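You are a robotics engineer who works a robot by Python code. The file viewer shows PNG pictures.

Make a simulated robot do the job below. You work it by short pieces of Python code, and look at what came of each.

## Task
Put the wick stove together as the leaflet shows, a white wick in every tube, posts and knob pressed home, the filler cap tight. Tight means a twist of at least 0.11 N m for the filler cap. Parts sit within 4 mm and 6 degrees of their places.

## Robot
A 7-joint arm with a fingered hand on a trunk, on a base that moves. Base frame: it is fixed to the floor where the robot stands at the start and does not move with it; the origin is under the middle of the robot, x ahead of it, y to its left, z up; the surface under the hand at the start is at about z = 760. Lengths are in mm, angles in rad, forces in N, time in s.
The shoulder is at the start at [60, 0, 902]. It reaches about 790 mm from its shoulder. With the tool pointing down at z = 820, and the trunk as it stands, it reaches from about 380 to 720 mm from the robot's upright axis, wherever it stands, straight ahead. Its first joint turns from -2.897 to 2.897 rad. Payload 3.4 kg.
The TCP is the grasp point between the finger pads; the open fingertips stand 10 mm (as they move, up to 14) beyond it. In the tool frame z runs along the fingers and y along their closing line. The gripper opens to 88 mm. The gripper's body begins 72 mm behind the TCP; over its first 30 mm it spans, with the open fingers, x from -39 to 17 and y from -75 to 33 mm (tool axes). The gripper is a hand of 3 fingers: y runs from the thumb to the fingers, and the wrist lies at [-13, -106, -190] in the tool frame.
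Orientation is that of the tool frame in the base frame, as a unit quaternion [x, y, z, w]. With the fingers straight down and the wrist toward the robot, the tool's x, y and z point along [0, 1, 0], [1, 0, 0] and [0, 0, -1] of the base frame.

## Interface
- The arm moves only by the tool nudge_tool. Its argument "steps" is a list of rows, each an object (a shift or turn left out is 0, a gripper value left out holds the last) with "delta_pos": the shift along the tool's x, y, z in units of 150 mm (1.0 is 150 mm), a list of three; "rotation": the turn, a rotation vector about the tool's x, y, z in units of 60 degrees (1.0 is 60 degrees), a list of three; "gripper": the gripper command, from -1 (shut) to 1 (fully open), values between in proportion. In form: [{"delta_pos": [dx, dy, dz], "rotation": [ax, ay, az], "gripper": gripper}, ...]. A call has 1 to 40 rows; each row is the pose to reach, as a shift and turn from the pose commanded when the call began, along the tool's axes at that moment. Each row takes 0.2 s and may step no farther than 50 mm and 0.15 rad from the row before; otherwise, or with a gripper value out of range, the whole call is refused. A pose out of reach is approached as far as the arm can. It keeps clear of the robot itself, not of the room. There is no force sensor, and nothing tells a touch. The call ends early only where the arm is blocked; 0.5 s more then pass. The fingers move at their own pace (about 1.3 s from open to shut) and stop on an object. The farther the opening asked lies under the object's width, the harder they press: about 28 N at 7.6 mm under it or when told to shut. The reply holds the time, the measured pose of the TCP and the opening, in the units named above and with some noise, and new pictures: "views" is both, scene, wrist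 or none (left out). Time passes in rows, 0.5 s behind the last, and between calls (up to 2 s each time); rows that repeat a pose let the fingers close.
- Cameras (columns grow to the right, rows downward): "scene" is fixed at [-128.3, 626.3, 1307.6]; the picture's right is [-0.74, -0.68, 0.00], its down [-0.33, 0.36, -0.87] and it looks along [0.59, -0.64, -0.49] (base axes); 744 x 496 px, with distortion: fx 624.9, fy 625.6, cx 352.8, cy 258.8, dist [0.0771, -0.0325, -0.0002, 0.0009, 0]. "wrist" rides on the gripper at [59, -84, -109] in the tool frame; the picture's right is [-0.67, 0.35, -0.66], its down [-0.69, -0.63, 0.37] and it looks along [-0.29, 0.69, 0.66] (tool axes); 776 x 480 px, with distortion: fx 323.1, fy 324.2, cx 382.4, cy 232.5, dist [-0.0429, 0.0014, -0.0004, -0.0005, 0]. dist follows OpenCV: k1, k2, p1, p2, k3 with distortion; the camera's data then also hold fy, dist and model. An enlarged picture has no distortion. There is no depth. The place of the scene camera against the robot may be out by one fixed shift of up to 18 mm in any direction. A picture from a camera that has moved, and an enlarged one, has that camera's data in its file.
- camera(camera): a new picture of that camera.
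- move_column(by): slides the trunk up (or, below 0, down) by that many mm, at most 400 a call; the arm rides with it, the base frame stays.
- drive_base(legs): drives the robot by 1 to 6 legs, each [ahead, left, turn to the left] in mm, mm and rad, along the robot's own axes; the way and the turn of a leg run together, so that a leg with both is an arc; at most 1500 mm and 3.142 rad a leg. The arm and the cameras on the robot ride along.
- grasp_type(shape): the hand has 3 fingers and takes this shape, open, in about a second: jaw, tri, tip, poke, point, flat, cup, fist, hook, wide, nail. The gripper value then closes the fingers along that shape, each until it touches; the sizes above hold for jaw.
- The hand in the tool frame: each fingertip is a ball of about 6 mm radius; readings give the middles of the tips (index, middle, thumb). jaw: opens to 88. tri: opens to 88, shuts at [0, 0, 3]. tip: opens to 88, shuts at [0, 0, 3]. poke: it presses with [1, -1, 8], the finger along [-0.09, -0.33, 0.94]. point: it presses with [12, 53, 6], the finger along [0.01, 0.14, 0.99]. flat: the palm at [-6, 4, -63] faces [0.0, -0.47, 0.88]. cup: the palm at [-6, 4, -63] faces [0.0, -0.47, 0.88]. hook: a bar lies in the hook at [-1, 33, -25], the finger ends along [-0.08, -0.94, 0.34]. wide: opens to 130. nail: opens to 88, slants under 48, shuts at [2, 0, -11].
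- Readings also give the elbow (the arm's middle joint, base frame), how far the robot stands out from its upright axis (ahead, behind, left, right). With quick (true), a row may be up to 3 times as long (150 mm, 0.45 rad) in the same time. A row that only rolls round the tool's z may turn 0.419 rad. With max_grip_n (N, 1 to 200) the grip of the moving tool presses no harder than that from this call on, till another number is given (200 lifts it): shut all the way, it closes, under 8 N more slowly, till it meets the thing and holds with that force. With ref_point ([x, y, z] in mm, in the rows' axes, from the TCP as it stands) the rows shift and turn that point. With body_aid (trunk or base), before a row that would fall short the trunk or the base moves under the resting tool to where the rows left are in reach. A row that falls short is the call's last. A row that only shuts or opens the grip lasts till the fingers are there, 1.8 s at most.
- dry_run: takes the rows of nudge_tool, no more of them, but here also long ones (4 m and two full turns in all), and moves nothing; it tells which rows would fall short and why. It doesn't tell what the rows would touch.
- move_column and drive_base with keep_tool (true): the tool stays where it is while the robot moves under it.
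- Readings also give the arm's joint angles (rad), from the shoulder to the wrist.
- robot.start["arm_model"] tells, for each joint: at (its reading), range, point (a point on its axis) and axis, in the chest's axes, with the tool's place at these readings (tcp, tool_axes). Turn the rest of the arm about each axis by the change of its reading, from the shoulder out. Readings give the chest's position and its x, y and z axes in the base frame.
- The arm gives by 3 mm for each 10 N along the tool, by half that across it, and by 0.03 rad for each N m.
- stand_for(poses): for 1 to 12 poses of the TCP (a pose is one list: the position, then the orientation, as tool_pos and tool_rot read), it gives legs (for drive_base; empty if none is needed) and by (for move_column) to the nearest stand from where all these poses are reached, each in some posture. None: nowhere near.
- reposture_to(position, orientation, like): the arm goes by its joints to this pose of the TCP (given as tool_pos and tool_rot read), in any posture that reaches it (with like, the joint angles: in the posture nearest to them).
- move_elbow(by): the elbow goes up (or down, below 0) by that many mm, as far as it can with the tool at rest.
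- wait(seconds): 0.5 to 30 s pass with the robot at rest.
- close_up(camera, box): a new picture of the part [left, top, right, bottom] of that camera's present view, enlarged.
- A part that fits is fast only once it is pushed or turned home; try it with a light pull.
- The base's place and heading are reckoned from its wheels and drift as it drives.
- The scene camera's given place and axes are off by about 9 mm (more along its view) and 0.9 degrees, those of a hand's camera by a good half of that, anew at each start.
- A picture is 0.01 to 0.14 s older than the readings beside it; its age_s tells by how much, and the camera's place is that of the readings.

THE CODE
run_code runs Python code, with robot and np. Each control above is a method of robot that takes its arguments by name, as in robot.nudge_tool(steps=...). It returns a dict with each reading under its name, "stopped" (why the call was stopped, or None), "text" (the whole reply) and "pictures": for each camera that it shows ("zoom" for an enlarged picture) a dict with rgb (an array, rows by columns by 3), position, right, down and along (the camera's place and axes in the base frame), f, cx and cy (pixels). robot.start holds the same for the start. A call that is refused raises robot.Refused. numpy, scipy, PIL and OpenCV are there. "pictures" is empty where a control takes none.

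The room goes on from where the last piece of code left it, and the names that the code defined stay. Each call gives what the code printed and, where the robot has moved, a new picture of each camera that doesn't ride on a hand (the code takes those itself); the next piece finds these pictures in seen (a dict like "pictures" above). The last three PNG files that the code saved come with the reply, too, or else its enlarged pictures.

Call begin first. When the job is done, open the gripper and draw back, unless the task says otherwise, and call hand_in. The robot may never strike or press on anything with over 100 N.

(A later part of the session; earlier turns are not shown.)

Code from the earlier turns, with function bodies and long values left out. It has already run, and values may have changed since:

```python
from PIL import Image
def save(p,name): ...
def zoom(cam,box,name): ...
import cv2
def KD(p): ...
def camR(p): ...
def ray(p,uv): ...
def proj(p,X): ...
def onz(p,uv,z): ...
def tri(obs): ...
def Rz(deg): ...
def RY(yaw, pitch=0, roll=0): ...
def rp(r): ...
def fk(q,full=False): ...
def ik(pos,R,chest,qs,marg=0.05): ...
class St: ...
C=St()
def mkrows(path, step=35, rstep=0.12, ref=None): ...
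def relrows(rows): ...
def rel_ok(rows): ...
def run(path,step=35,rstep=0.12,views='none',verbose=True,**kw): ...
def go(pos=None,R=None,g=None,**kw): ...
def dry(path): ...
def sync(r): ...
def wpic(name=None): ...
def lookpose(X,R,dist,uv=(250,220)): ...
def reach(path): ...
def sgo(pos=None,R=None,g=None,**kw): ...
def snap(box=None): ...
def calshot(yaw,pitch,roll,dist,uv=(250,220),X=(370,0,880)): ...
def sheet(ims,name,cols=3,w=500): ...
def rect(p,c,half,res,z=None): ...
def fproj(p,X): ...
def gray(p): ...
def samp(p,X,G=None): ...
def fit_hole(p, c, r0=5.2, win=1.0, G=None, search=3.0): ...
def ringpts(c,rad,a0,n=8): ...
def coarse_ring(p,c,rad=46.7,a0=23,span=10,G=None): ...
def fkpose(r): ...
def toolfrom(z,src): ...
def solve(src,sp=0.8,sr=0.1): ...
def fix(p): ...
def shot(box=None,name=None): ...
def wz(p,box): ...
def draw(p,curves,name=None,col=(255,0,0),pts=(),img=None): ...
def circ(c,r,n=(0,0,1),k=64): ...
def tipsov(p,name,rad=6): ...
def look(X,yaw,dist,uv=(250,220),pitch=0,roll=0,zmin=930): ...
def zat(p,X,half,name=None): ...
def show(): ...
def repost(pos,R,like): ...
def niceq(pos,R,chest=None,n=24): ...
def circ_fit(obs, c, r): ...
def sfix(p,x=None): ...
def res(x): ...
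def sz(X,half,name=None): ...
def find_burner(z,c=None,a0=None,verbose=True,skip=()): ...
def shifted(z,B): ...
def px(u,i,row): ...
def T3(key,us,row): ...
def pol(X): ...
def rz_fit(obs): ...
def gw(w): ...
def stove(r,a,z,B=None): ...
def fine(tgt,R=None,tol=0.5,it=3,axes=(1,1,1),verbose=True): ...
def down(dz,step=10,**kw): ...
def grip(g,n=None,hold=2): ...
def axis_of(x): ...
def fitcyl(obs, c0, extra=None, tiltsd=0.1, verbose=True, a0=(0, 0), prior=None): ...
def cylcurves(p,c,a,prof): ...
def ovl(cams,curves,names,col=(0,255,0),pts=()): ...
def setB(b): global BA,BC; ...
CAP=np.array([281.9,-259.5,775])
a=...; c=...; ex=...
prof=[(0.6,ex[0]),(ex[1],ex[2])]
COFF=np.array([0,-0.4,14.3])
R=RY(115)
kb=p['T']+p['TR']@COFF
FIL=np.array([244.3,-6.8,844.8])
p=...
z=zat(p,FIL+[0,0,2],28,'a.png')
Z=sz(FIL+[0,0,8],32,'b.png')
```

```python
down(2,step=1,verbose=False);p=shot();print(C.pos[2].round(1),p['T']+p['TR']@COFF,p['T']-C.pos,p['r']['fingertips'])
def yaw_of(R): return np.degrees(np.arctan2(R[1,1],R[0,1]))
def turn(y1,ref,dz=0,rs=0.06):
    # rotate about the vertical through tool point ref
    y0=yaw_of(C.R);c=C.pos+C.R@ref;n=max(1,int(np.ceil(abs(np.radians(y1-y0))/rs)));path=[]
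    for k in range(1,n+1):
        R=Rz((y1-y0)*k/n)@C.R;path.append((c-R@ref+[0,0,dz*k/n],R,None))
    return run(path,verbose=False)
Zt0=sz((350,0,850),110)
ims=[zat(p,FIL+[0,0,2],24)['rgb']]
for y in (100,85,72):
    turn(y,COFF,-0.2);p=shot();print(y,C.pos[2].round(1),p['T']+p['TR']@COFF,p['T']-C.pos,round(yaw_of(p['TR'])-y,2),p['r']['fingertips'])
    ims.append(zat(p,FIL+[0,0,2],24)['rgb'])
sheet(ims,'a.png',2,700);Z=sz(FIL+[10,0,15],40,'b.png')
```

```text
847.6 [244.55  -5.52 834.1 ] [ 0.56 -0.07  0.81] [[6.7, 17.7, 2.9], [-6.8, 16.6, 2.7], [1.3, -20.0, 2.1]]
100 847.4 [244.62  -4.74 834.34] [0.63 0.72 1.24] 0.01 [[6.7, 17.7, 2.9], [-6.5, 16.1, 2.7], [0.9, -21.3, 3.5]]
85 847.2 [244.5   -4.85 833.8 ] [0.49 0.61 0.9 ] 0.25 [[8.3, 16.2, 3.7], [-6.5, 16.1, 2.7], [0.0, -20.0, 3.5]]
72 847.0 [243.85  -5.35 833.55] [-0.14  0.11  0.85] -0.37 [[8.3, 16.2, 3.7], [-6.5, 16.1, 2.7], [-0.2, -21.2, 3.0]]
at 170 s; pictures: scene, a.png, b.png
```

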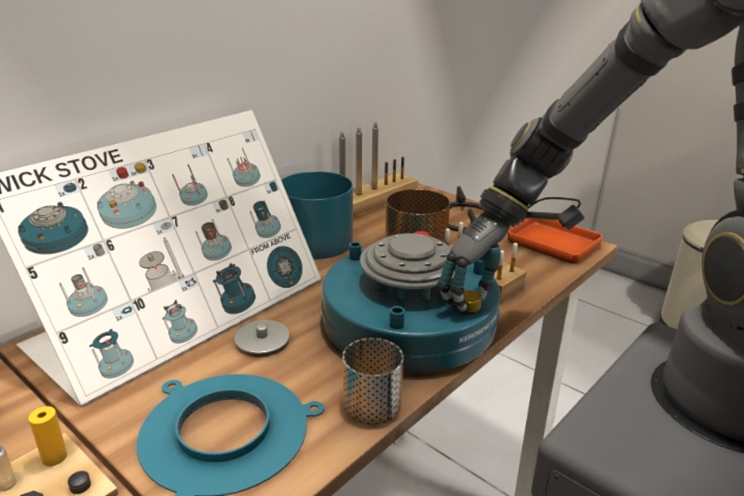

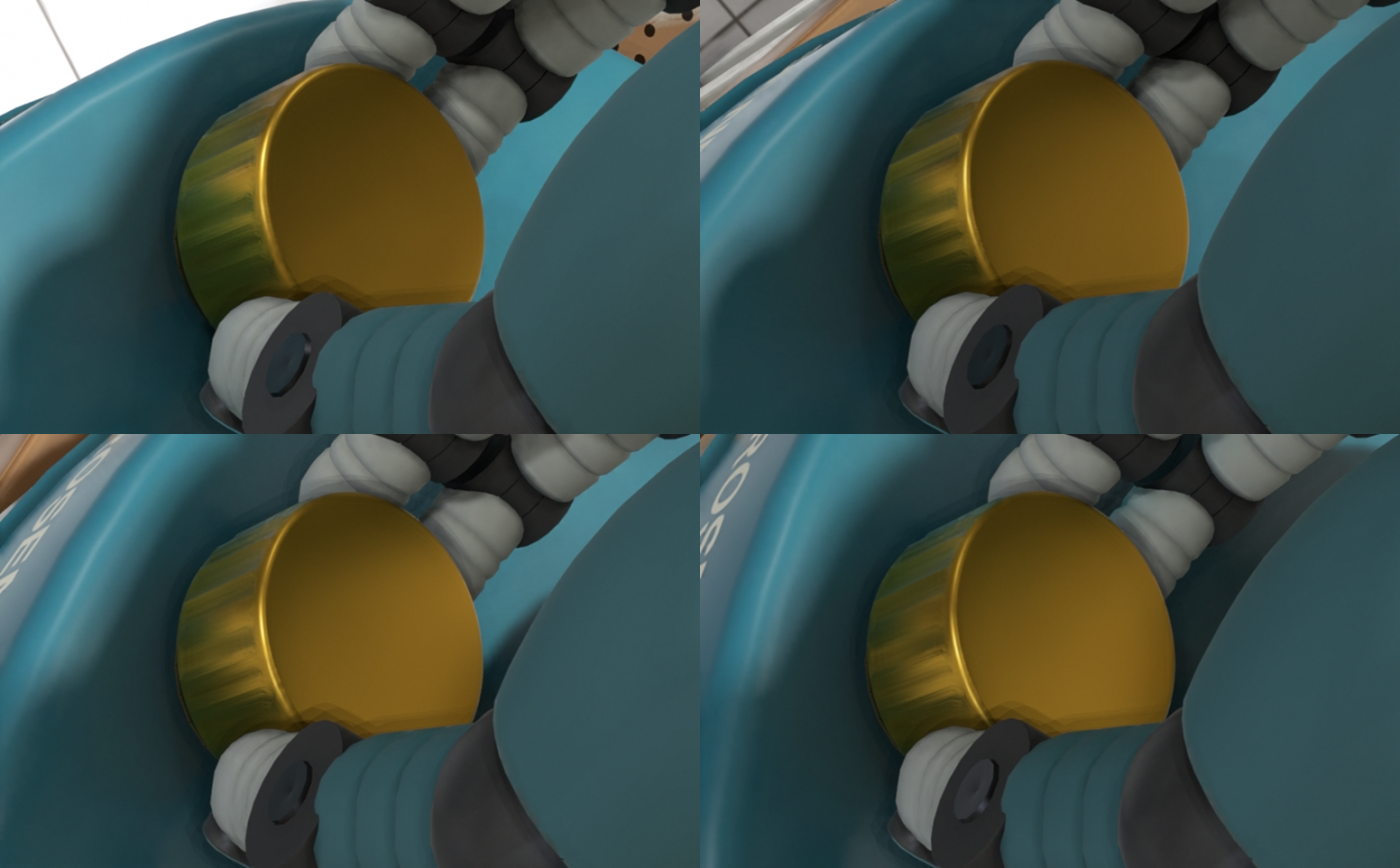

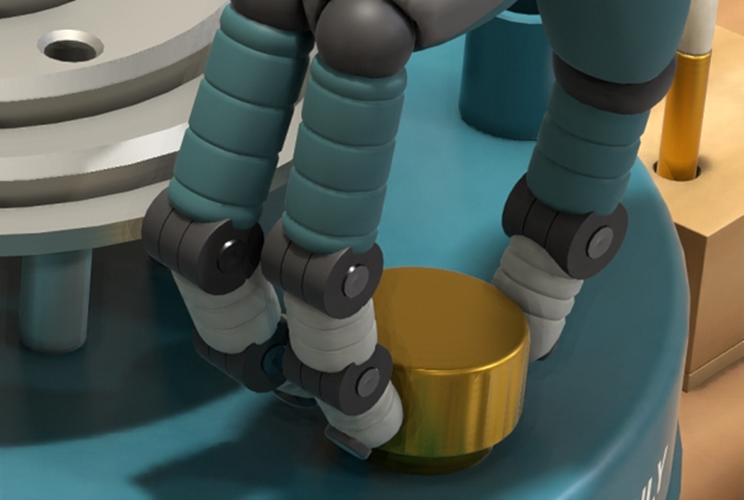

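```python
TB=[335,225,455,340]
def tshot(): return sfix(robot.close_up(camera='scene',box=TB)['pictures']['zoom'])
def tmpl_init():
    global TT
    Z=tshot();TT=[]
    for a in (0,120):
        X=stove(111.4,a,848);u=fproj(Z,X)[0].round().astype(int)
        TT.append((X,u,gray(Z)[u[1]-38:u[1]+30,u[0]-38:u[0]+38].copy()))
def tank_shift():
    Z=tshot();G=gray(Z);out=[]
    for X,u,t in TT:
        m=cv2.matchTemplate(G,t,cv2.TM_CCOEFF_NORMED);y0,x0=max(0,u[1]-38-70),max(0,u[0]-38-70)
        w=m[y0:u[1]-38+70,x0:u[0]-38+70];iy,ix=np.unravel_index(w.argmax(),w.shape)
        v=np.array([ix+x0+38,iy+y0+38]);out.append((onz(Z,v,848)-onz(Z,u,848))[:2])
    return np.array(out).ravel()
tmpl_init()
CAXc=(C.pos+C.R@COFF).copy()
def stroke(ys=(103,88,72),n=15,y0=118,dz=-0.1):
    grip(gw(42));turn(y0,COFF,rs=0.1);grip(-1,n);p=shot();ims=[wz(p,[310,230,440,345])['rgb']]
    for y in ys:
        turn(y,COFF,dz);p=shot();ts=tank_shift();print(' ',y,p['T']+p['TR']@COFF,p['T']-C.pos,round(yaw_of(p['TR'])-y,2),p['r']['fingertips'],'tank',ts)
        ims.append(wz(p,[310,230,440,345])['rgb'])
        if np.abs(ts).max()>2.5:print('tank moved');return ims,False
    return ims,True
IM=[]
for k in range(3):
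    ims,ok=stroke();IM+=ims
    if not ok:break
sheet([i[40:440,120:620] for i in IM],'a.png',4,400)
```

```text
grip w 42.5 [[6.5, 27.9, 2.6], [-7.2, 27.2, 2.8], [-0.7, -28.3, 3.2]]
grip w 24.1 [[6.4, 18.3, 2.6], [-6.5, 17.2, 3.9], [-0.8, -20.2, 2.0]]
  103 [244.82  -5.55 832.68] [ 0.83 -0.11  0.08] 0.1 [[6.9, 16.7, 2.7], [-7.3, 17.0, 3.4], [-2.0, -19.6, 3.6]] tank [0. 0. 0. 0.]
  88 [245.81  -5.99 831.94] [ 1.79 -0.53 -0.56] -0.2 [[7.6, 18.3, 3.1], [-7.3, 17.0, 3.4], [0.0, -19.0, 2.8]] tank [0. 0. 0. 0.]
  72 [245.36  -6.59 832.16] [ 1.34 -1.12 -0.24] 0.06 [[7.6, 18.3, 3.1], [-7.3, 17.0, 3.4], [-0.9, -20.6, 1.8]] tank [0. 0. 0. 0.]
grip w 41.9 [[7.0, 26.3, 3.1], [-6.9, 27.6, 3.2], [0.2, -27.7, 1.7]]
grip w 25.2 [[8.4, 16.6, 3.0], [-8.0, 17.2, 3.5], [0.4, -20.1, 1.1]]
  103 [243.72  -5.64 833.51] [-0.28 -0.16  1.21] -0.12 [[8.1, 16.2, 3.2], [-7.0, 16.8, 3.1], [0.5, -19.8, 1.4]] tank [0. 0. 0. 0.]
  88 [244.45  -5.   833.08] [0.44 0.49 0.88] 0.0 [[8.1, 16.2, 3.2], [-7.0, 16.8, 3.1], [0.5, -19.8, 1.4]] tank [0. 0. 0. 0.]
  72 [244.68  -5.66 832.53] [ 0.65 -0.15  0.43] 0.2 [[8.1, 16.2, 3.2], [-7.0, 16.8, 3.1], [0.5, -19.8, 1.4]] tank [0. 0. 0. 0.]
grip w 41.3 [[8.6, 27.0, 2.7], [-7.4, 27.3, 3.4], [-1.7, -28.6, 0.6]]
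grip w 25.3 [[6.6, 16.6, 2.8], [-7.0, 17.3, 2.7], [0.5, -20.5, 2.1]]
  103 [243.49  -6.17 832.17] [-0.53 -0.66  0.17] -0.11 [[9.2, 16.3, 2.9], [-7.8, 16.5, 3.3], [-0.8, -20.4, 2.0]] tank [0. 0. 0. 0.]
  88 [243.72  -6.2  832.64] [-0.26 -0.71  0.74] -0.09 [[9.2, 16.3, 2.9], [-7.7, 15.9, 3.4], [-0.1, -21.3, 2.0]] tank [0. 0. 0. 0.]
  72 [244.3   -5.43 832.01] [0.34 0.1  0.21] -0.01 [[9.2, 16.3, 2.9], [-7.7, 15.9, 3.4], [0.5, -19.9, 2.0]] tank [0. 0. 0. 0.]
at 207 s; pictures: scene, a.png
```

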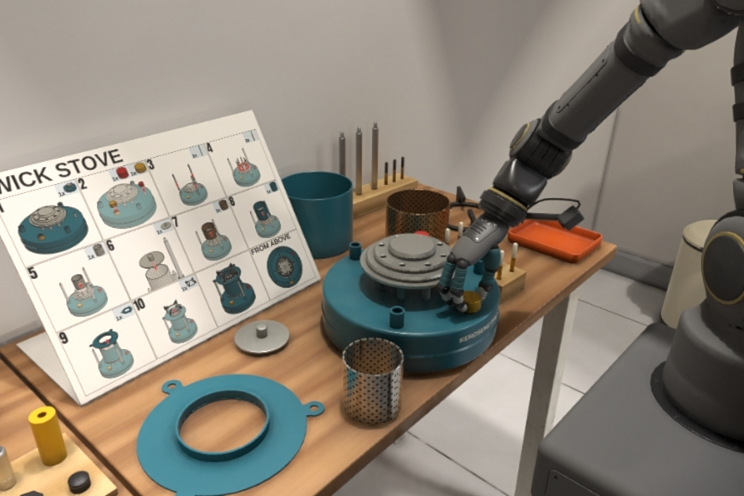

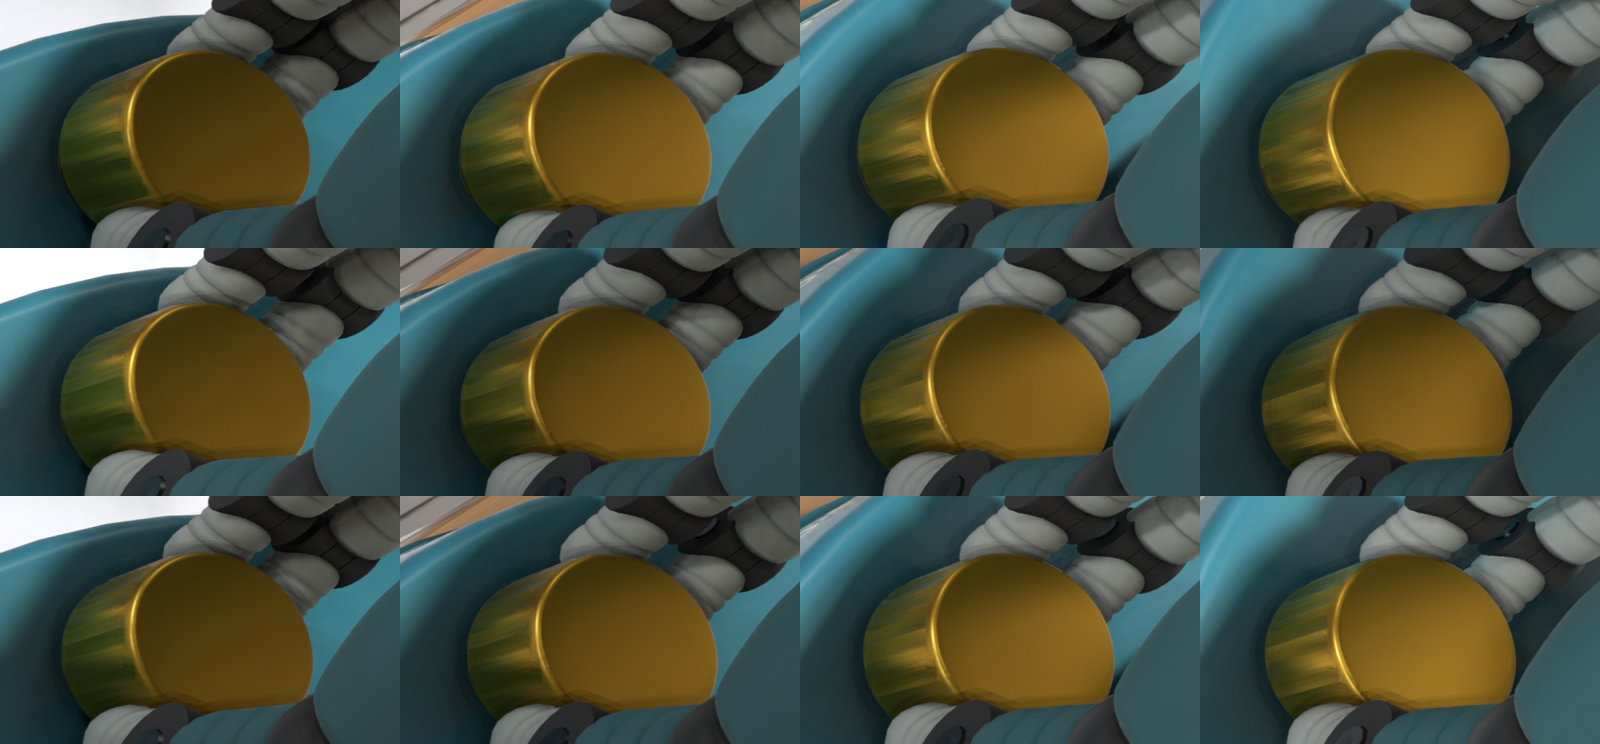

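```python
IM=[]
for k in range(3):
    ims,ok=stroke(ys=(107,95,84,72),dz=-0.03);IM+=ims
    if not ok:break
sheet([i[40:440,120:620] for i in IM],'a.png',5,320);Z=sz(FIL+[0,0,0],25,'b.png')
```

```text
grip w 40.8 [[8.2, 25.2, 2.5], [-6.7, 27.1, 3.3], [0.7, -28.4, 2.4]]
grip w 24.7 [[8.4, 16.0, 3.4], [-6.8, 16.1, 2.8], [-0.5, -21.3, 2.2]]
  107 [243.89  -5.32 832.95] [-0.13  0.17  1.18] 0.08 [[6.8, 17.1, 2.4], [-8.4, 16.7, 4.3], [-0.2, -21.4, 2.9]] tank [0. 0. 0. 0.]
  95 [243.8   -4.98 831.73] [-0.21  0.52 -0.01] -0.14 [[7.5, 16.1, 3.1], [-8.4, 16.7, 4.3], [-1.0, -20.8, 3.6]] tank [0. 0. 0. 0.]
  84 [243.49  -4.84 832.14] [-0.44  0.57  0.43] 0.08 [[7.5, 16.1, 3.1], [-8.4, 16.7, 4.3], [-1.0, -20.8, 3.6]] tank [0. 0. 0. 0.]
  72 [244.23  -4.69 832.75] [0.23 0.73 1.07] -0.2 [[7.5, 16.1, 3.1], [-8.4, 16.7, 4.3], [-2.1, -21.1, 3.1]] tank [0. 0. 0. 0.]
grip w 41.6 [[8.3, 25.3, 4.3], [-6.3, 26.6, 2.8], [-0.2, -28.1, 2.4]]
grip w 23.6 [[7.7, 15.6, 4.1], [-7.3, 15.8, 2.8], [0.2, -22.1, 2.2]]
  107 [244.44  -4.26 832.52] [0.42 1.17 0.87] 0.02 [[8.7, 14.6, 3.7], [-7.3, 15.8, 2.8], [-0.8, -21.0, 1.4]] tank [0. 0. 0. 0.]
  95 [245.67  -4.41 832.96] [1.65 1.09 1.34] 0.05 [[8.1, 15.8, 4.1], [-7.3, 15.8, 2.8], [0.2, -22.0, 2.1]] tank [0. 0. 0. 0.]
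  84 [245.6   -4.73 831.93] [1.57 0.72 0.34] 0.23 [[8.1, 15.8, 4.1], [-7.3, 15.8, 2.8], [0.2, -22.0, 2.1]] tank [0. 0. 0. 0.]
  72 [245.3   -5.35 832.27] [1.23 0.13 0.72] -0.02 [[8.1, 15.8, 4.1], [-7.3, 15.8, 2.8], [-0.1, -22.1, 2.8]] tank [0. 0. 0. 0.]
grip w 41.6 [[6.7, 27.1, 3.5], [-7.1, 27.6, 4.3], [0.5, -27.6, 4.0]]
grip w 26.0 [[8.5, 17.0, 3.0], [-7.1, 16.7, 3.2], [0.2, -20.8, 1.9]]
  107 [242.88  -5.05 831.78] [-1.1   0.46  0.25] 0.11 [[6.6, 16.4, 3.0], [-7.1, 16.7, 3.2], [0.2, -20.8, 1.9]] tank [0. 0. 0. 0.]
  95 [243.36  -5.57 831.51] [-0.6  -0.05  0.01] -0.03 [[6.6, 16.4, 3.0], [-7.1, 16.7, 3.2], [0.2, -20.8, 1.9]] tank [0. 0. 0. 0.]
  84 [243.26  -4.66 831.97] [-0.7   0.85  0.5 ] 0.13 [[6.6, 16.4, 3.0], [-7.1, 16.7, 3.2], [0.2, -20.8, 1.9]] tank [0. 0. 0. 0.]
  72 [243.7   -4.62 831.91] [-0.26  0.9   0.46] -0.18 [[6.6, 16.4, 3.0], [-8.2, 17.4, 2.6], [0.4, -20.4, 1.4]] tank [0. 0. 0. 0.]
at 246 s; pictures: scene, a.png, b.png
```

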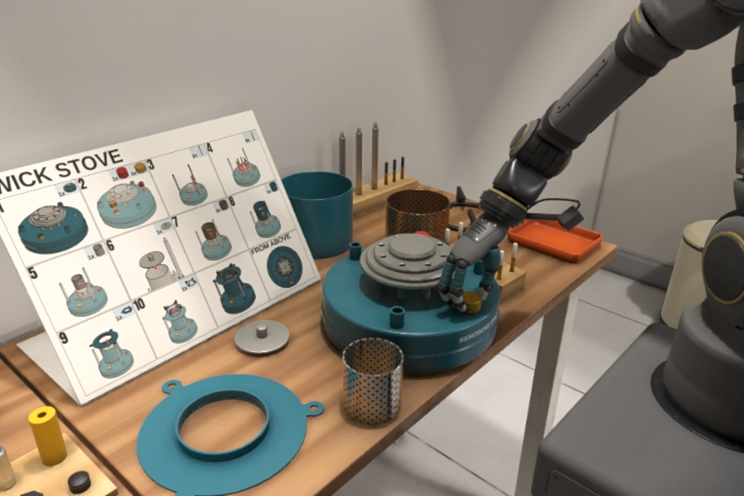

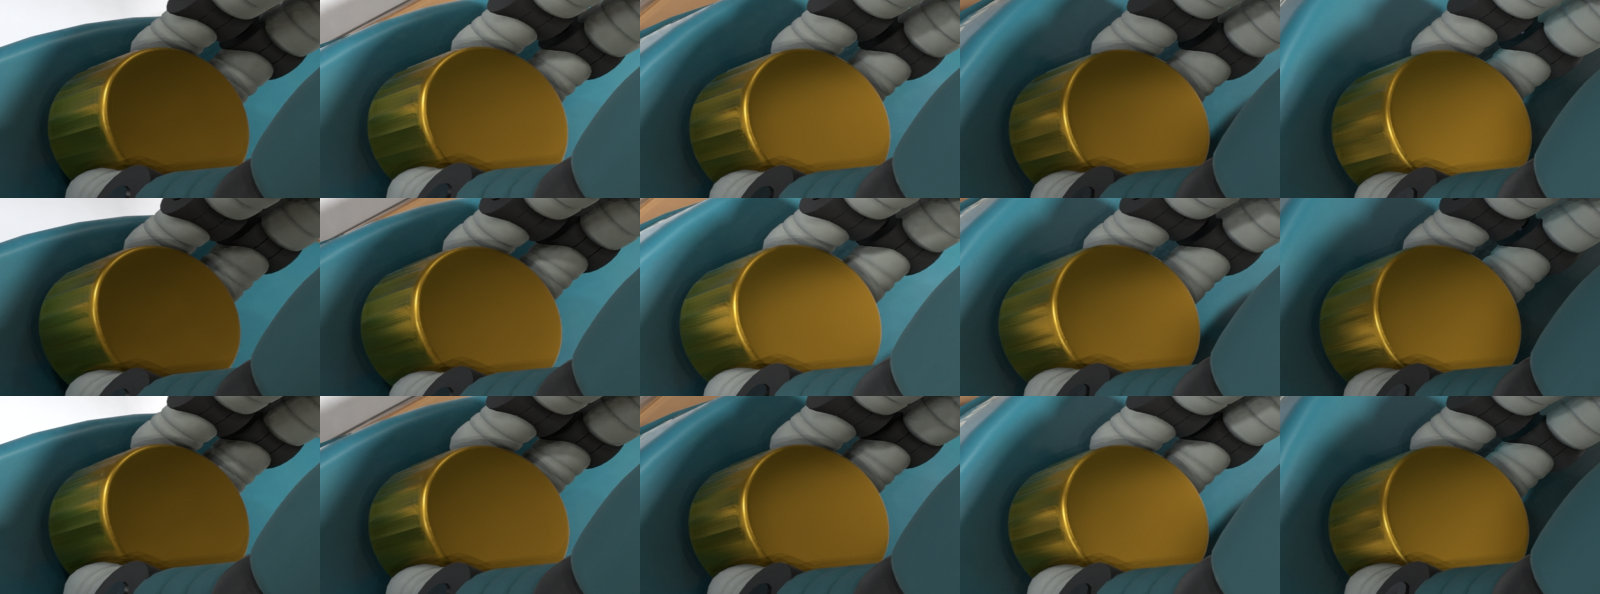

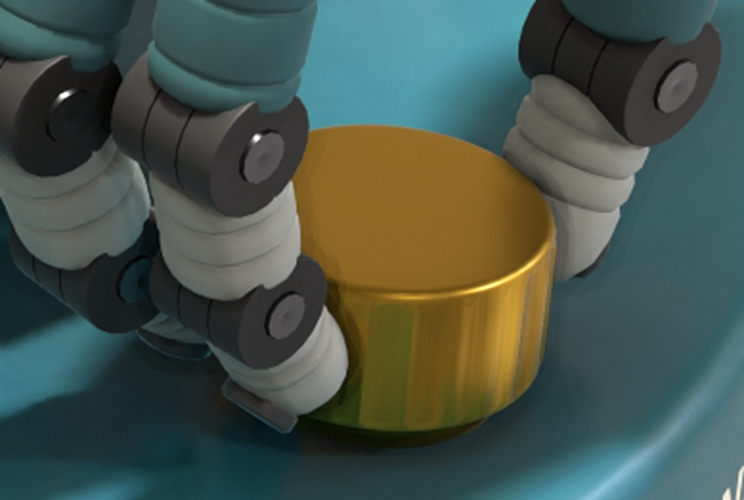

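```python
def capstrip():
    Z=sz(FIL,25);return Z['rgb'][300:440,330:570]
def stroke2(n=15,steps=(100,88,84,80,76,72),dz=0):
    grip(gw(42));turn(118,COFF,rs=0.1);grip(-1,n);ims=[];ws=[]
    for y in steps:
        turn(y,COFF,dz);p=shot();ts=tank_shift();print(' ',y,p['T']-C.pos,round(yaw_of(p['TR'])-y,2),p['r']['fingertips'],'tank',ts)
        ims.append(capstrip());ws.append(wz(p,[310,230,440,345])['rgb'][140:380,170:370])
        if np.abs(ts).max()>2.5:print('tank moved');return ims,ws,False
    return ims,ws,True
ims,ws,ok=stroke2()
Image.fromarray(cv2.resize(np.vstack([i[20:90] for i in ims]),None,fx=2.5,fy=2)).save('a.png')
Image.fromarray(np.hstack(ws)).save('b.png')
```

```text
grip w 41.1 [[7.0, 26.3, 2.7], [-8.2, 27.0, 3.6], [0.1, -28.3, 3.3]]
grip w 24.7 [[7.8, 18.0, 2.9], [-8.0, 17.1, 2.5], [-0.6, -20.9, 2.6]]
  100 [ 0.29 -0.2   0.9 ] -0.07 [[7.8, 18.0, 2.9], [-8.0, 17.1, 2.5], [-1.3, -20.2, 2.9]] tank [0. 0. 0. 0.]
  88 [ 0.71 -0.25  0.91] -0.07 [[7.8, 18.0, 2.9], [-8.0, 17.1, 2.5], [-1.3, -20.2, 2.9]] tank [0. 0. 0. 0.]
  84 [ 0.97 -0.27  0.88] 0.17 [[7.8, 18.0, 2.9], [-8.0, 17.1, 2.5], [-1.3, -21.5, 2.9]] tank [0. 0. 0. 0.]
  80 [ 0.43 -0.29  0.33] -0.01 [[6.9, 16.4, 3.0], [-6.6, 17.7, 2.8], [0.0, -20.8, 1.1]] tank [0. 0. 0. 0.]
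  76 [-0.21 -0.29  1.08] 0.19 [[7.3, 17.0, 2.7], [-6.6, 17.1, 3.6], [-2.0, -21.0, 2.9]] tank [0. 0. 0. 0.]
  72 [ 0.5  -0.28  1.17] -0.04 [[7.0, 17.6, 2.8], [-7.7, 16.3, 3.0], [-0.1, -21.4, 3.5]] tank [0. 0. 0. 0.]
at 261 s; pictures: scene, a.png, b.png
```

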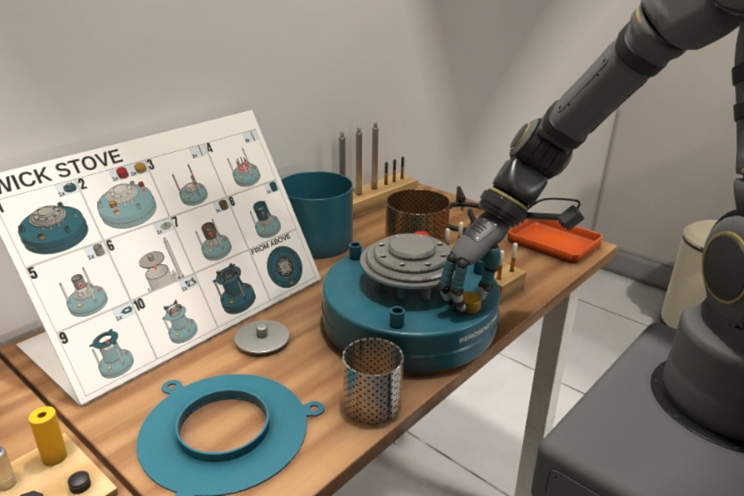

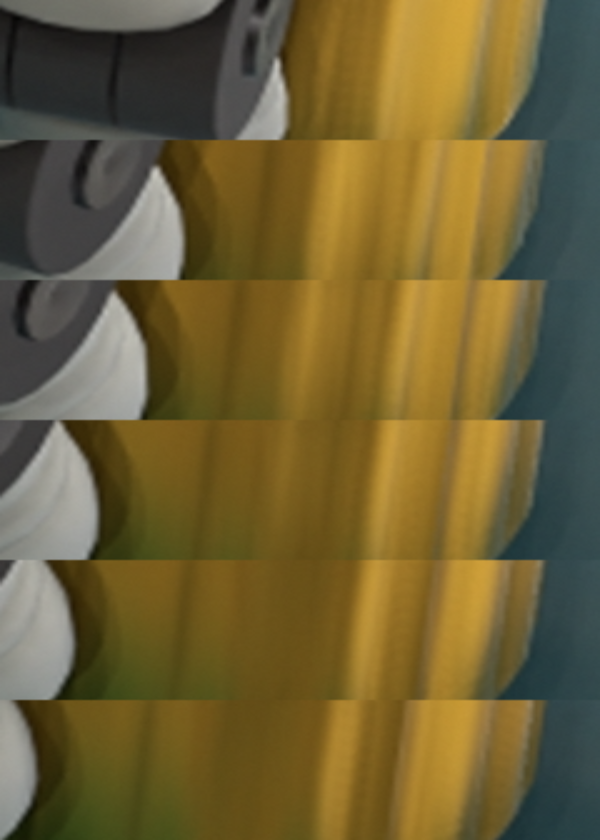

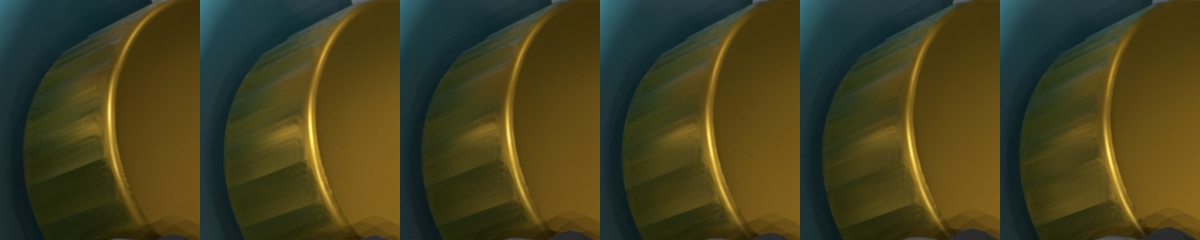

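```python
cols=[]
for k in range(2):
    ims,ws,ok=stroke2(steps=(107,96,86,80,76,72),dz=-0.05);cols.append(np.vstack([i[20:90] for i in ims]+[np.zeros((70,240,3),np.uint8)]*(6-len(ims))))
    if not ok:break
Image.fromarray(cv2.resize(np.hstack(cols),None,fx=2.5,fy=2)).save('a.png');Z=sz(FIL,25,'b.png')
```

```text
grip w 41.9 [[6.9, 26.7, 2.8], [-7.7, 27.5, 4.5], [-0.1, -28.0, 2.6]]
grip w 24.0 [[7.2, 17.3, 3.2], [-7.2, 16.8, 4.5], [0.5, -20.5, 1.8]]
  107 [-0.12  0.51  1.38] 0.04 [[7.2, 17.3, 3.2], [-7.8, 16.2, 3.7], [-0.3, -20.7, 3.3]] tank [0. 0. 0. 0.]
  96 [-0.22  1.09  1.18] 0.19 [[6.3, 16.0, 3.3], [-7.8, 16.2, 3.7], [-0.3, -20.7, 3.3]] tank [0. 0. 0. 0.]
  86 [0.51 0.67 1.18] 0.01 [[6.9, 16.8, 2.7], [-7.8, 16.2, 3.7], [-0.3, -20.7, 3.3]] tank [0. 0. 0. 0.]
  80 [-0.79 -0.04  0.75] 0.07 [[7.0, 15.8, 3.0], [-7.8, 16.2, 3.7], [-1.4, -20.6, 1.9]] tank [0. 0. 0. 0.]
  76 [-0.18  0.42  1.7 ] -0.09 [[7.0, 15.8, 3.0], [-7.8, 16.2, 3.7], [-0.7, -20.9, 3.7]] tank [0. 0. 0. 0.]
  72 [0.27 0.72 1.33] 0.08 [[7.0, 15.8, 3.0], [-7.8, 16.2, 3.7], [-0.7, -20.9, 3.7]] tank [0. 0. 0. 0.]
grip w 41.4 [[6.8, 27.4, 3.1], [-6.4, 27.5, 2.9], [-0.7, -28.1, 3.5]]
grip w 24.6 [[8.2, 16.4, 2.9], [-8.4, 15.4, 3.4], [0.1, -21.3, 1.8]]
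  107 [0.23 0.61 1.54] 0.11 [[7.9, 15.9, 2.9], [-8.4, 15.4, 3.4], [0.1, -21.3, 1.8]] tank [0. 0. 0. 0.]
  96 [0.19 0.25 1.25] 0.12 [[6.7, 16.0, 3.3], [-8.3, 16.8, 3.1], [-1.3, -20.3, 2.2]] tank [0. 0. 0. 0.]
  86 [0.12 0.42 1.73] 0.01 [[7.9, 16.0, 2.9], [-7.2, 15.2, 2.9], [-0.5, -20.5, 2.2]] tank [0. 0. 0. 0.]
  80 [0.23 0.16 1.75] -0.06 [[7.9, 16.0, 2.9], [-7.3, 17.4, 3.0], [-0.5, -20.5, 2.2]] tank [0. 0. 0. 0.]
  76 [-0.57 -0.26  1.67] 0.02 [[7.9, 16.0, 2.9], [-7.3, 17.4, 3.0], [-0.5, -20.5, 2.2]] tank [0. 0. 0. 0.]
  72 [0.43 0.62 2.33] 0.25 [[7.2, 16.9, 3.0], [-7.3, 17.4, 3.0], [0.9, -20.6, 1.9]] tank [0. 0. 0. 0.]
at 290 s; pictures: scene, a.png, b.png
```

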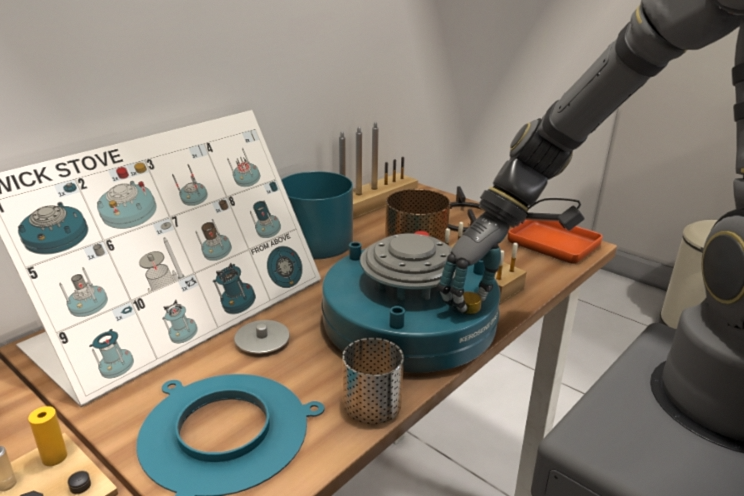

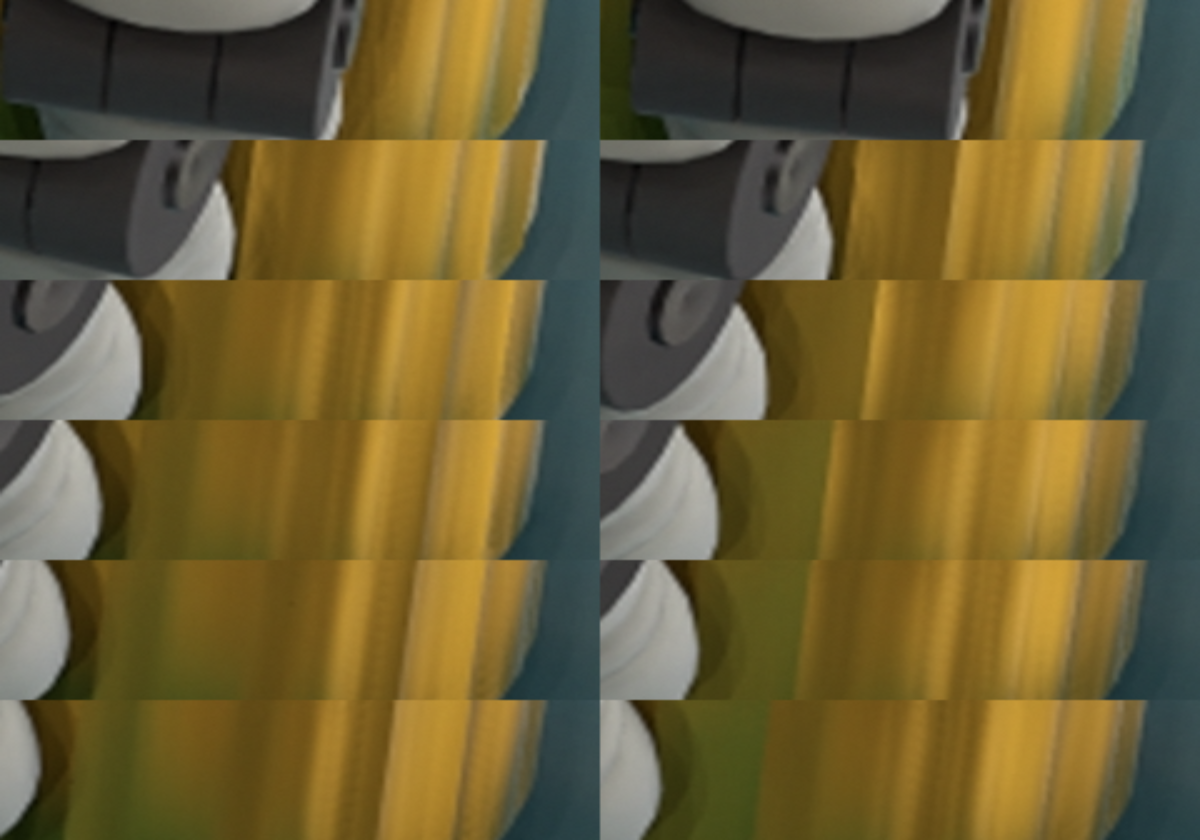

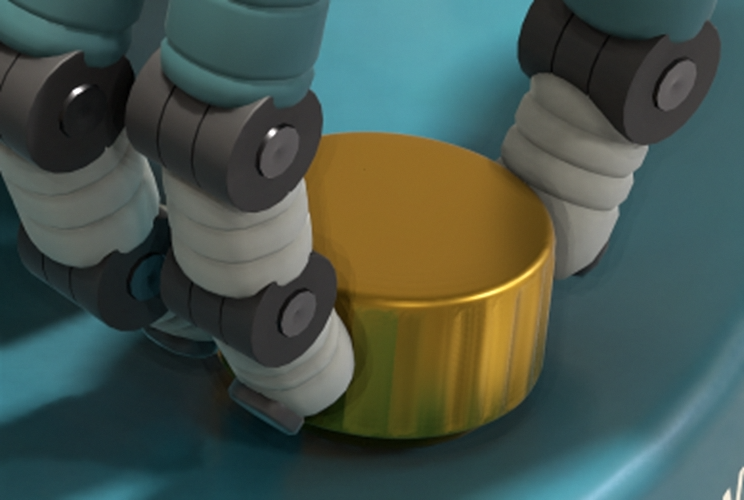

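```python
cols=[]
for k in range(2):
    ims,ws,ok=stroke2(steps=(107,96,86,80,76,72),dz=0);cols.append(np.vstack([i[20:90] for i in ims]+[np.zeros((70,240,3),np.uint8)]*(6-len(ims))))
    if not ok:break
Image.fromarray(cv2.resize(np.hstack(cols),None,fx=2.5,fy=2)).save('a.png');Z=sz(FIL,25,'b.png')
```

```text
grip w 41.6 [[7.6, 27.1, 3.8], [-6.6, 27.2, 3.5], [0.6, -27.6, 1.3]]
grip w 22.0 [[7.8, 15.3, 4.7], [-8.0, 16.3, 3.0], [0.8, -20.8, 2.4]]
  107 [-0.28  0.67  0.82] 0.13 [[8.1, 14.5, 4.3], [-7.3, 15.8, 3.5], [0.1, -21.1, 3.2]] tank [0. 0. 0. 0.]
  96 [-0.3   0.45  1.83] 0.08 [[8.1, 14.5, 4.3], [-8.0, 15.6, 3.9], [0.1, -21.1, 3.2]] tank [0. 0. 0. 0.]
  86 [-0.24  0.32  1.38] -0.19 [[8.1, 14.5, 4.3], [-8.0, 15.6, 3.9], [0.7, -20.3, 3.0]] tank [0. 0. 0. 0.]
  80 [-0.22  0.73  1.28] 0.27 [[6.1, 15.8, 3.9], [-8.0, 15.6, 3.9], [-0.2, -21.1, 3.2]] tank [0. 0. 0. 0.]
  76 [-0.23  0.46  1.89] -0.13 [[6.1, 15.8, 3.9], [-8.0, 15.6, 3.9], [-0.2, -21.1, 3.2]] tank [0. 0. 0. 0.]
  72 [-0.19  1.    2.03] 0.07 [[6.1, 15.8, 3.9], [-8.0, 15.6, 3.9], [-0.2, -21.1, 3.2]] tank [0. 0. 0. 0.]
grip w 41.1 [[7.3, 25.8, 4.4], [-8.2, 27.4, 3.1], [-0.8, -27.8, 2.6]]
grip w 22.3 [[8.0, 15.4, 4.5], [-8.0, 15.1, 2.4], [0.1, -22.1, 2.0]]
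  107 [-0.63  0.47  0.91] 0.07 [[8.0, 15.4, 4.5], [-8.0, 15.1, 2.4], [0.1, -22.1, 2.0]] tank [0. 0. 0. 0.]
  96 [-0.83  0.67  1.13] 0.04 [[8.7, 14.3, 4.4], [-8.0, 15.1, 2.4], [-1.2, -22.1, 1.3]] tank [0. 0. 0. 0.]
  86 [0.91 1.21 1.9 ] -0.25 [[8.7, 14.3, 4.4], [-8.0, 15.1, 2.4], [0.3, -22.7, 3.4]] tank [-0.26 -0.25  0.    0.  ]
  80 [0.57 1.55 1.89] 0.18 [[8.7, 14.3, 4.4], [-8.0, 15.1, 2.4], [0.3, -22.7, 3.4]] tank [-0.26 -0.25  0.    0.  ]
  76 [0.5  1.33 1.72] -0.11 [[8.3, 13.7, 3.2], [-8.0, 15.1, 2.4], [0.3, -22.7, 3.4]] tank [-0.26 -0.25  0.    0.  ]
  72 [0.65 1.18 1.24] 0.11 [[8.3, 13.7, 3.2], [-8.0, 15.1, 2.4], [0.3, -22.7, 3.4]] tank [-0.26 -0.25  0.    0.  ]
at 320 s; pictures: scene, a.png, b.png
```

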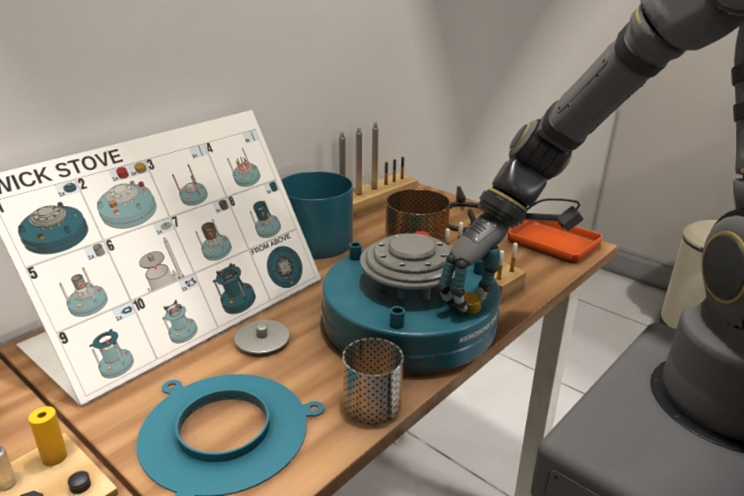

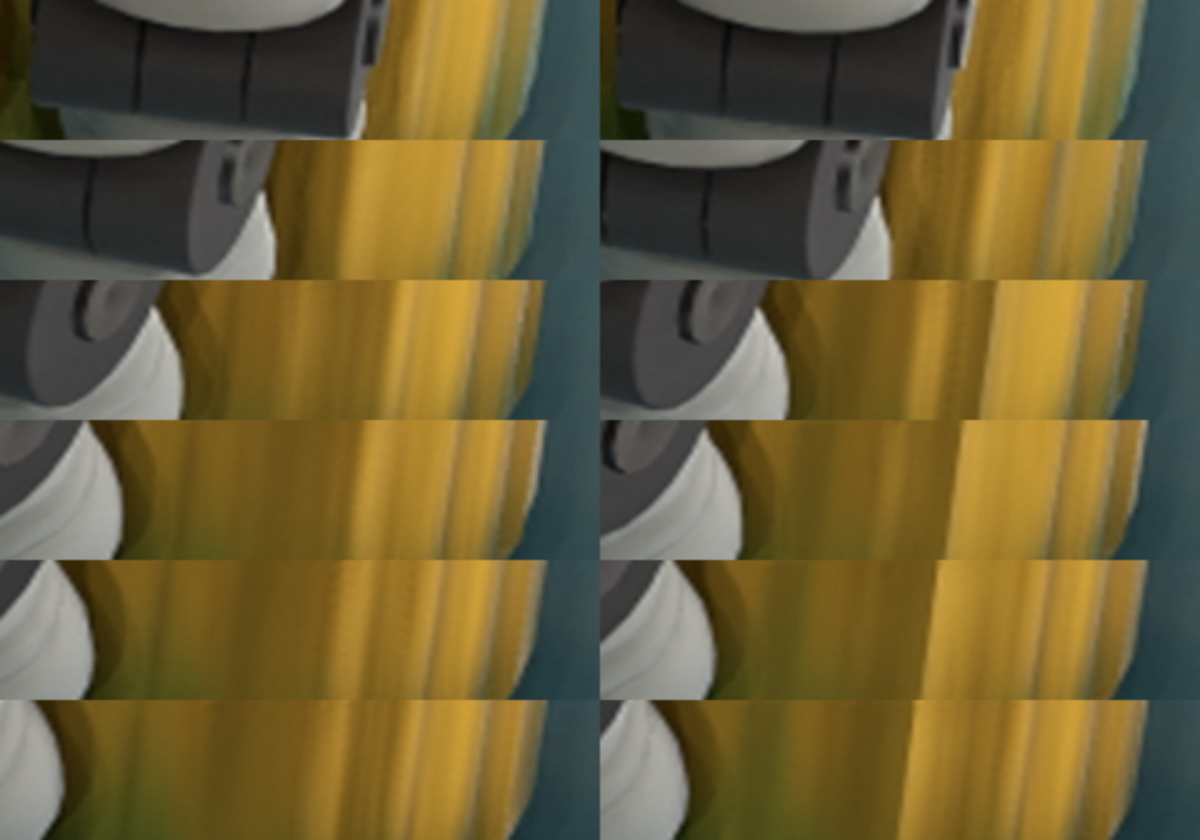

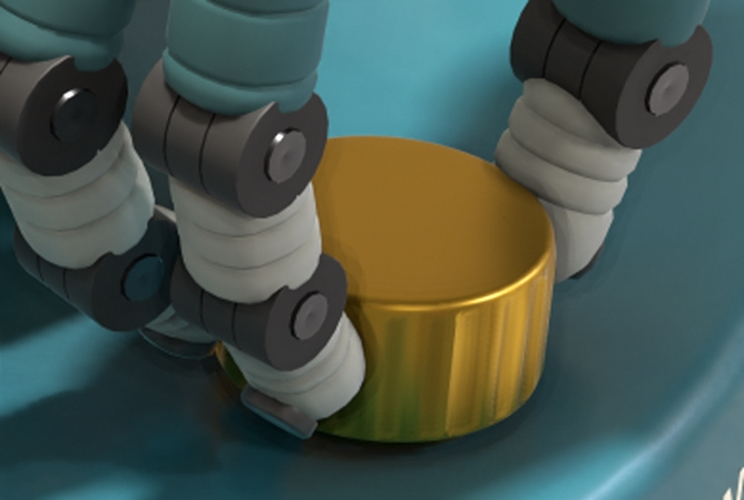

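```python
grip(gw(42));go(C.pos+[0,-0.8,-1.5],verbose=False)
cols=[]
for k in range(2):
    ims,ws,ok=stroke2(steps=(107,96,86,80,76,72),dz=0);cols.append(np.vstack([i[20:90] for i in ims]+[np.zeros((70,240,3),np.uint8)]*(6-len(ims))))
    if not ok:break
Image.fromarray(cv2.resize(np.hstack(cols),None,fx=2.5,fy=2)).save('a.png');Z=sz(FIL,25,'b.png')
```

```text
grip w 41.6 [[7.8, 27.2, 3.5], [-6.6, 26.3, 3.0], [0.3, -27.1, 3.1]]
grip w 41.6 [[7.8, 27.2, 3.5], [-6.6, 26.3, 3.0], [0.3, -27.1, 3.1]]
grip w 23.4 [[8.3, 16.7, 2.2], [-6.8, 17.1, 2.5], [0.1, -20.3, 2.0]]
  107 [ 0.47 -0.24  1.58] 0.12 [[8.3, 16.7, 2.2], [-6.8, 17.1, 2.5], [0.1, -20.3, 2.0]] tank [-0.26 -0.25  0.    0.  ]
  96 [0.35 0.14 1.66] 0.13 [[8.3, 16.7, 2.2], [-6.8, 17.1, 2.5], [0.1, -20.3, 2.0]] tank [-0.26 -0.25  0.    0.  ]
  86 [0.77 0.34 2.27] -0.11 [[8.3, 16.7, 2.2], [-6.8, 17.1, 2.5], [0.1, -20.3, 2.0]] tank [-0.26 -0.25  0.    0.  ]
  80 [-0.06  0.04  1.76] 0.17 [[8.3, 16.7, 2.2], [-6.8, 17.1, 2.5], [0.1, -20.3, 2.0]] tank [-0.26 -0.25  0.    0.  ]
  76 [-0.43  0.47  1.81] -0.21 [[8.3, 16.7, 2.2], [-6.8, 17.1, 2.5], [0.1, -20.3, 2.0]] tank [-0.26 -0.25  0.    0.  ]
  72 [-0.27  0.63  2.24] -0.02 [[8.3, 16.7, 2.2], [-6.8, 17.1, 2.5], [0.1, -20.3, 2.0]] tank [-0.26 -0.25  0.    0.  ]
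grip w 39.8 [[7.7, 27.5, 4.3], [-7.1, 26.5, 3.9], [0.1, -27.9, 3.1]]
grip w 23.5 [[7.7, 17.2, 2.5], [-6.9, 17.0, 3.2], [-0.4, -19.9, 2.1]]
  107 [-0.45  0.69  2.01] 0.08 [[6.8, 17.4, 3.0], [-8.3, 17.1, 3.0], [-1.2, -21.1, 2.3]] tank [-0.26 -0.25  0.    0.  ]
  96 [0.32 0.38 1.64] 0.06 [[6.8, 17.4, 3.0], [-7.5, 14.8, 3.5], [-0.2, -21.1, 3.2]] tank [-0.26 -0.25  0.    0.  ]
  86 [-0.39  0.45  2.61] -0.15 [[6.8, 17.4, 3.0], [-7.5, 14.8, 3.5], [0.3, -20.9, 1.8]] tank [-0.26 -0.25  0.    0.  ]
  80 [-0.14  0.01  2.2 ] 0.16 [[6.8, 17.4, 3.0], [-7.5, 14.8, 3.5], [0.3, -20.9, 1.8]] tank [-0.26 -0.25  0.    0.  ]
  76 [-0.07  0.08  1.7 ] -0.12 [[6.8, 17.4, 3.0], [-9.2, 17.3, 3.0], [0.3, -20.9, 1.8]] tank [-0.26 -0.25  0.    0.  ]
  72 [-0.64  0.17  1.9 ] 0.12 [[6.8, 17.4, 3.0], [-9.2, 17.3, 3.0], [-0.9, -20.4, 2.3]] tank [-0.26 -0.25  0.    0.  ]
at 350 s; pictures: scene, a.png, b.png
```

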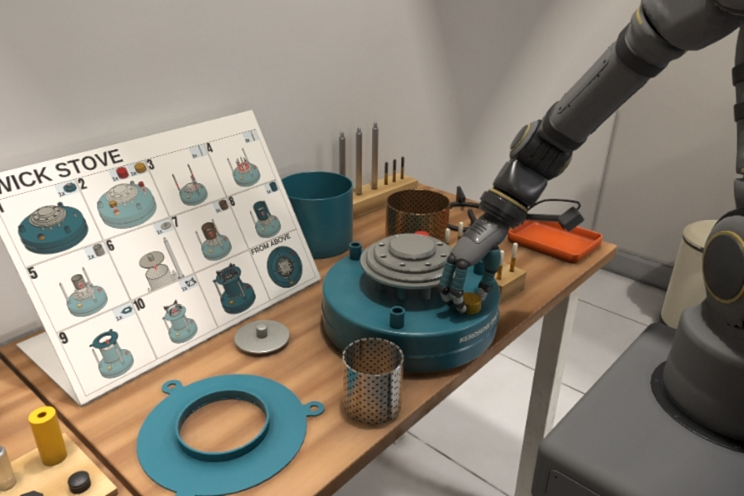

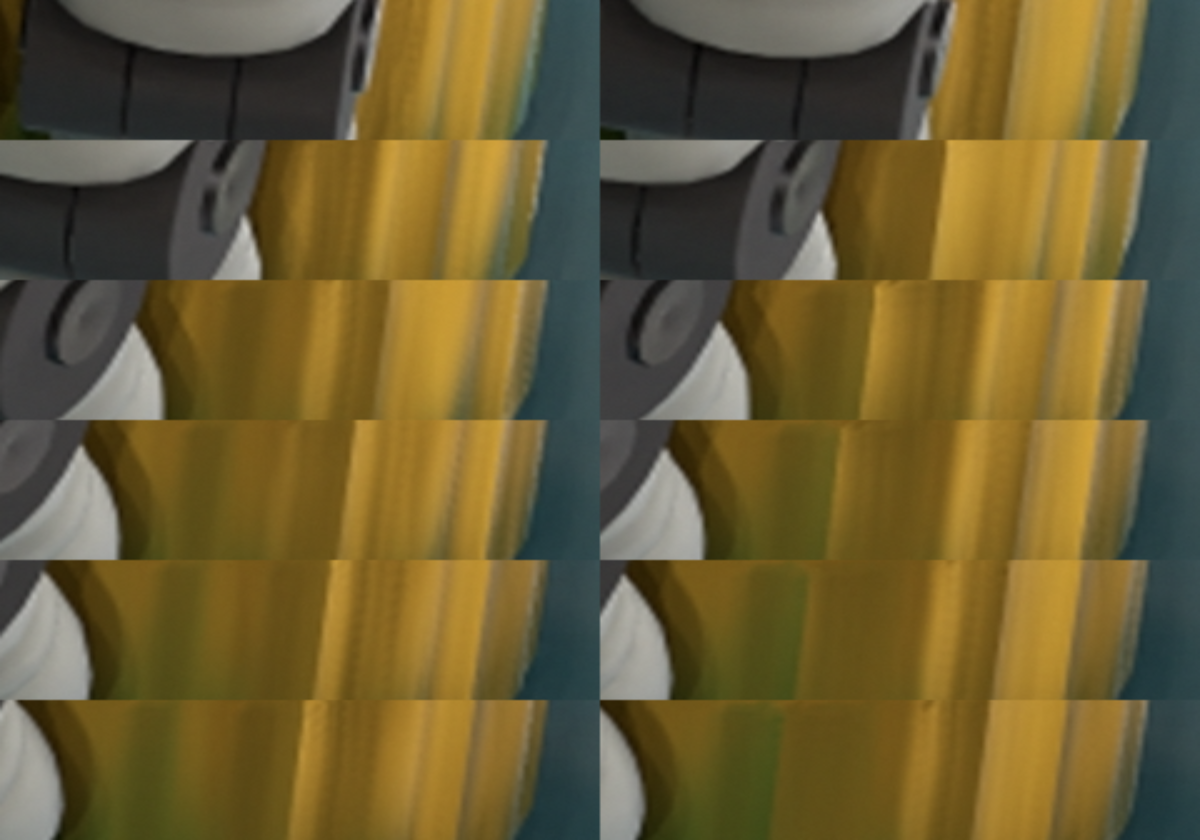

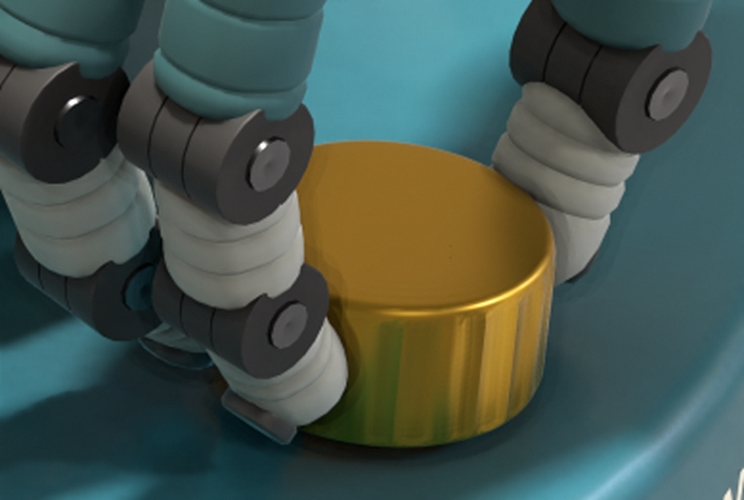

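```python
def strokes(k,n=15,**kw):
    cols=[]
    for i in range(k):
        ims,ws,ok=stroke2(n=n,steps=(107,96,86,80,76,72),**kw);cols.append(np.vstack([i[30:100] for i in ims]+[np.zeros((70,240,3),np.uint8)]*(6-len(ims))))
        if not ok:break
    Image.fromarray(cv2.resize(np.hstack(cols),None,fx=2.5,fy=2)).save('a.png');Z=sz(FIL,25,'b.png')
strokes(2)
```

```text
grip w 39.7 [[7.1, 25.2, 2.6], [-8.3, 27.9, 4.5], [-0.4, -27.9, 2.6]]
grip w 22.8 [[7.9, 16.2, 4.4], [-7.4, 15.1, 3.5], [-0.4, -22.3, 3.0]]
  107 [-0.69  1.89  0.98] 0.06 [[8.2, 15.1, 3.6], [-7.0, 16.2, 3.6], [-1.3, -22.3, 3.1]] tank [-0.26 -0.25  0.    0.  ]
  96 [0.4  1.87 1.67] 0.19 [[8.4, 14.4, 3.9], [-8.2, 16.2, 3.9], [0.2, -20.6, 2.7]] tank [-0.26 -0.25  0.    0.  ]
  86 [-0.83  1.5   1.84] -0.12 [[7.2, 15.2, 3.6], [-8.2, 16.2, 3.9], [0.0, -21.0, 1.9]] tank [-0.26 -0.25  0.    0.  ]
  80 [-0.99  1.6   1.39] 0.26 [[7.2, 15.2, 3.6], [-8.2, 16.2, 3.9], [-1.2, -20.9, 2.6]] tank [-0.26 -0.25 -0.22 -0.2 ]
  76 [-0.49  1.24  1.7 ] 0.06 [[7.2, 15.2, 3.6], [-8.2, 16.2, 3.9], [-1.2, -20.9, 2.6]] tank [-0.26 -0.25 -0.22 -0.2 ]
  72 [-0.92  1.58  1.52] 0.28 [[6.9, 15.2, 2.6], [-8.2, 16.2, 3.9], [-2.4, -20.6, 1.6]] tank [-0.26 -0.25 -0.22 -0.2 ]
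grip w 42.3 [[7.9, 27.5, 3.8], [-6.8, 27.2, 3.4], [0.4, -28.3, 1.2]]
grip w 23.2 [[7.9, 16.4, 2.9], [-8.9, 15.9, 3.6], [0.0, -21.4, 1.7]]
  107 [-0.52  0.41  0.58] 0.03 [[6.6, 15.2, 3.9], [-8.9, 15.9, 3.6], [-1.3, -22.2, 1.2]] tank [-0.26 -0.25 -0.22 -0.2 ]
  96 [-0.77  0.45  0.71] 0.16 [[7.7, 15.9, 3.6], [-8.9, 15.9, 3.6], [-1.3, -20.1, 2.5]] tank [-0.26 -0.25 -0.22 -0.2 ]
  86 [0.23 0.85 0.63] -0.11 [[7.5, 16.3, 3.1], [-6.9, 16.9, 2.9], [-2.1, -20.0, 2.1]] tank [-0.26 -0.25 -0.22 -0.2 ]
  80 [-0.62 -0.25  1.04] 0.13 [[7.5, 16.3, 3.1], [-6.9, 16.9, 2.9], [-0.6, -20.2, 1.7]] tank [-0.26 -0.25 -0.22 -0.2 ]
  76 [-0.91  1.16  0.37] 0.19 [[7.5, 16.3, 3.1], [-6.9, 16.9, 2.9], [-1.5, -21.5, 2.6]] tank [-0.26 -0.25 -0.22 -0.2 ]
  72 [-0.87  0.87  0.39] 0.23 [[7.5, 16.3, 3.1], [-6.9, 16.9, 2.9], [-1.5, -21.5, 2.6]] tank [-0.26 -0.25 -0.22 -0.2 ]
at 379 s; pictures: scene, a.png, b.png
```

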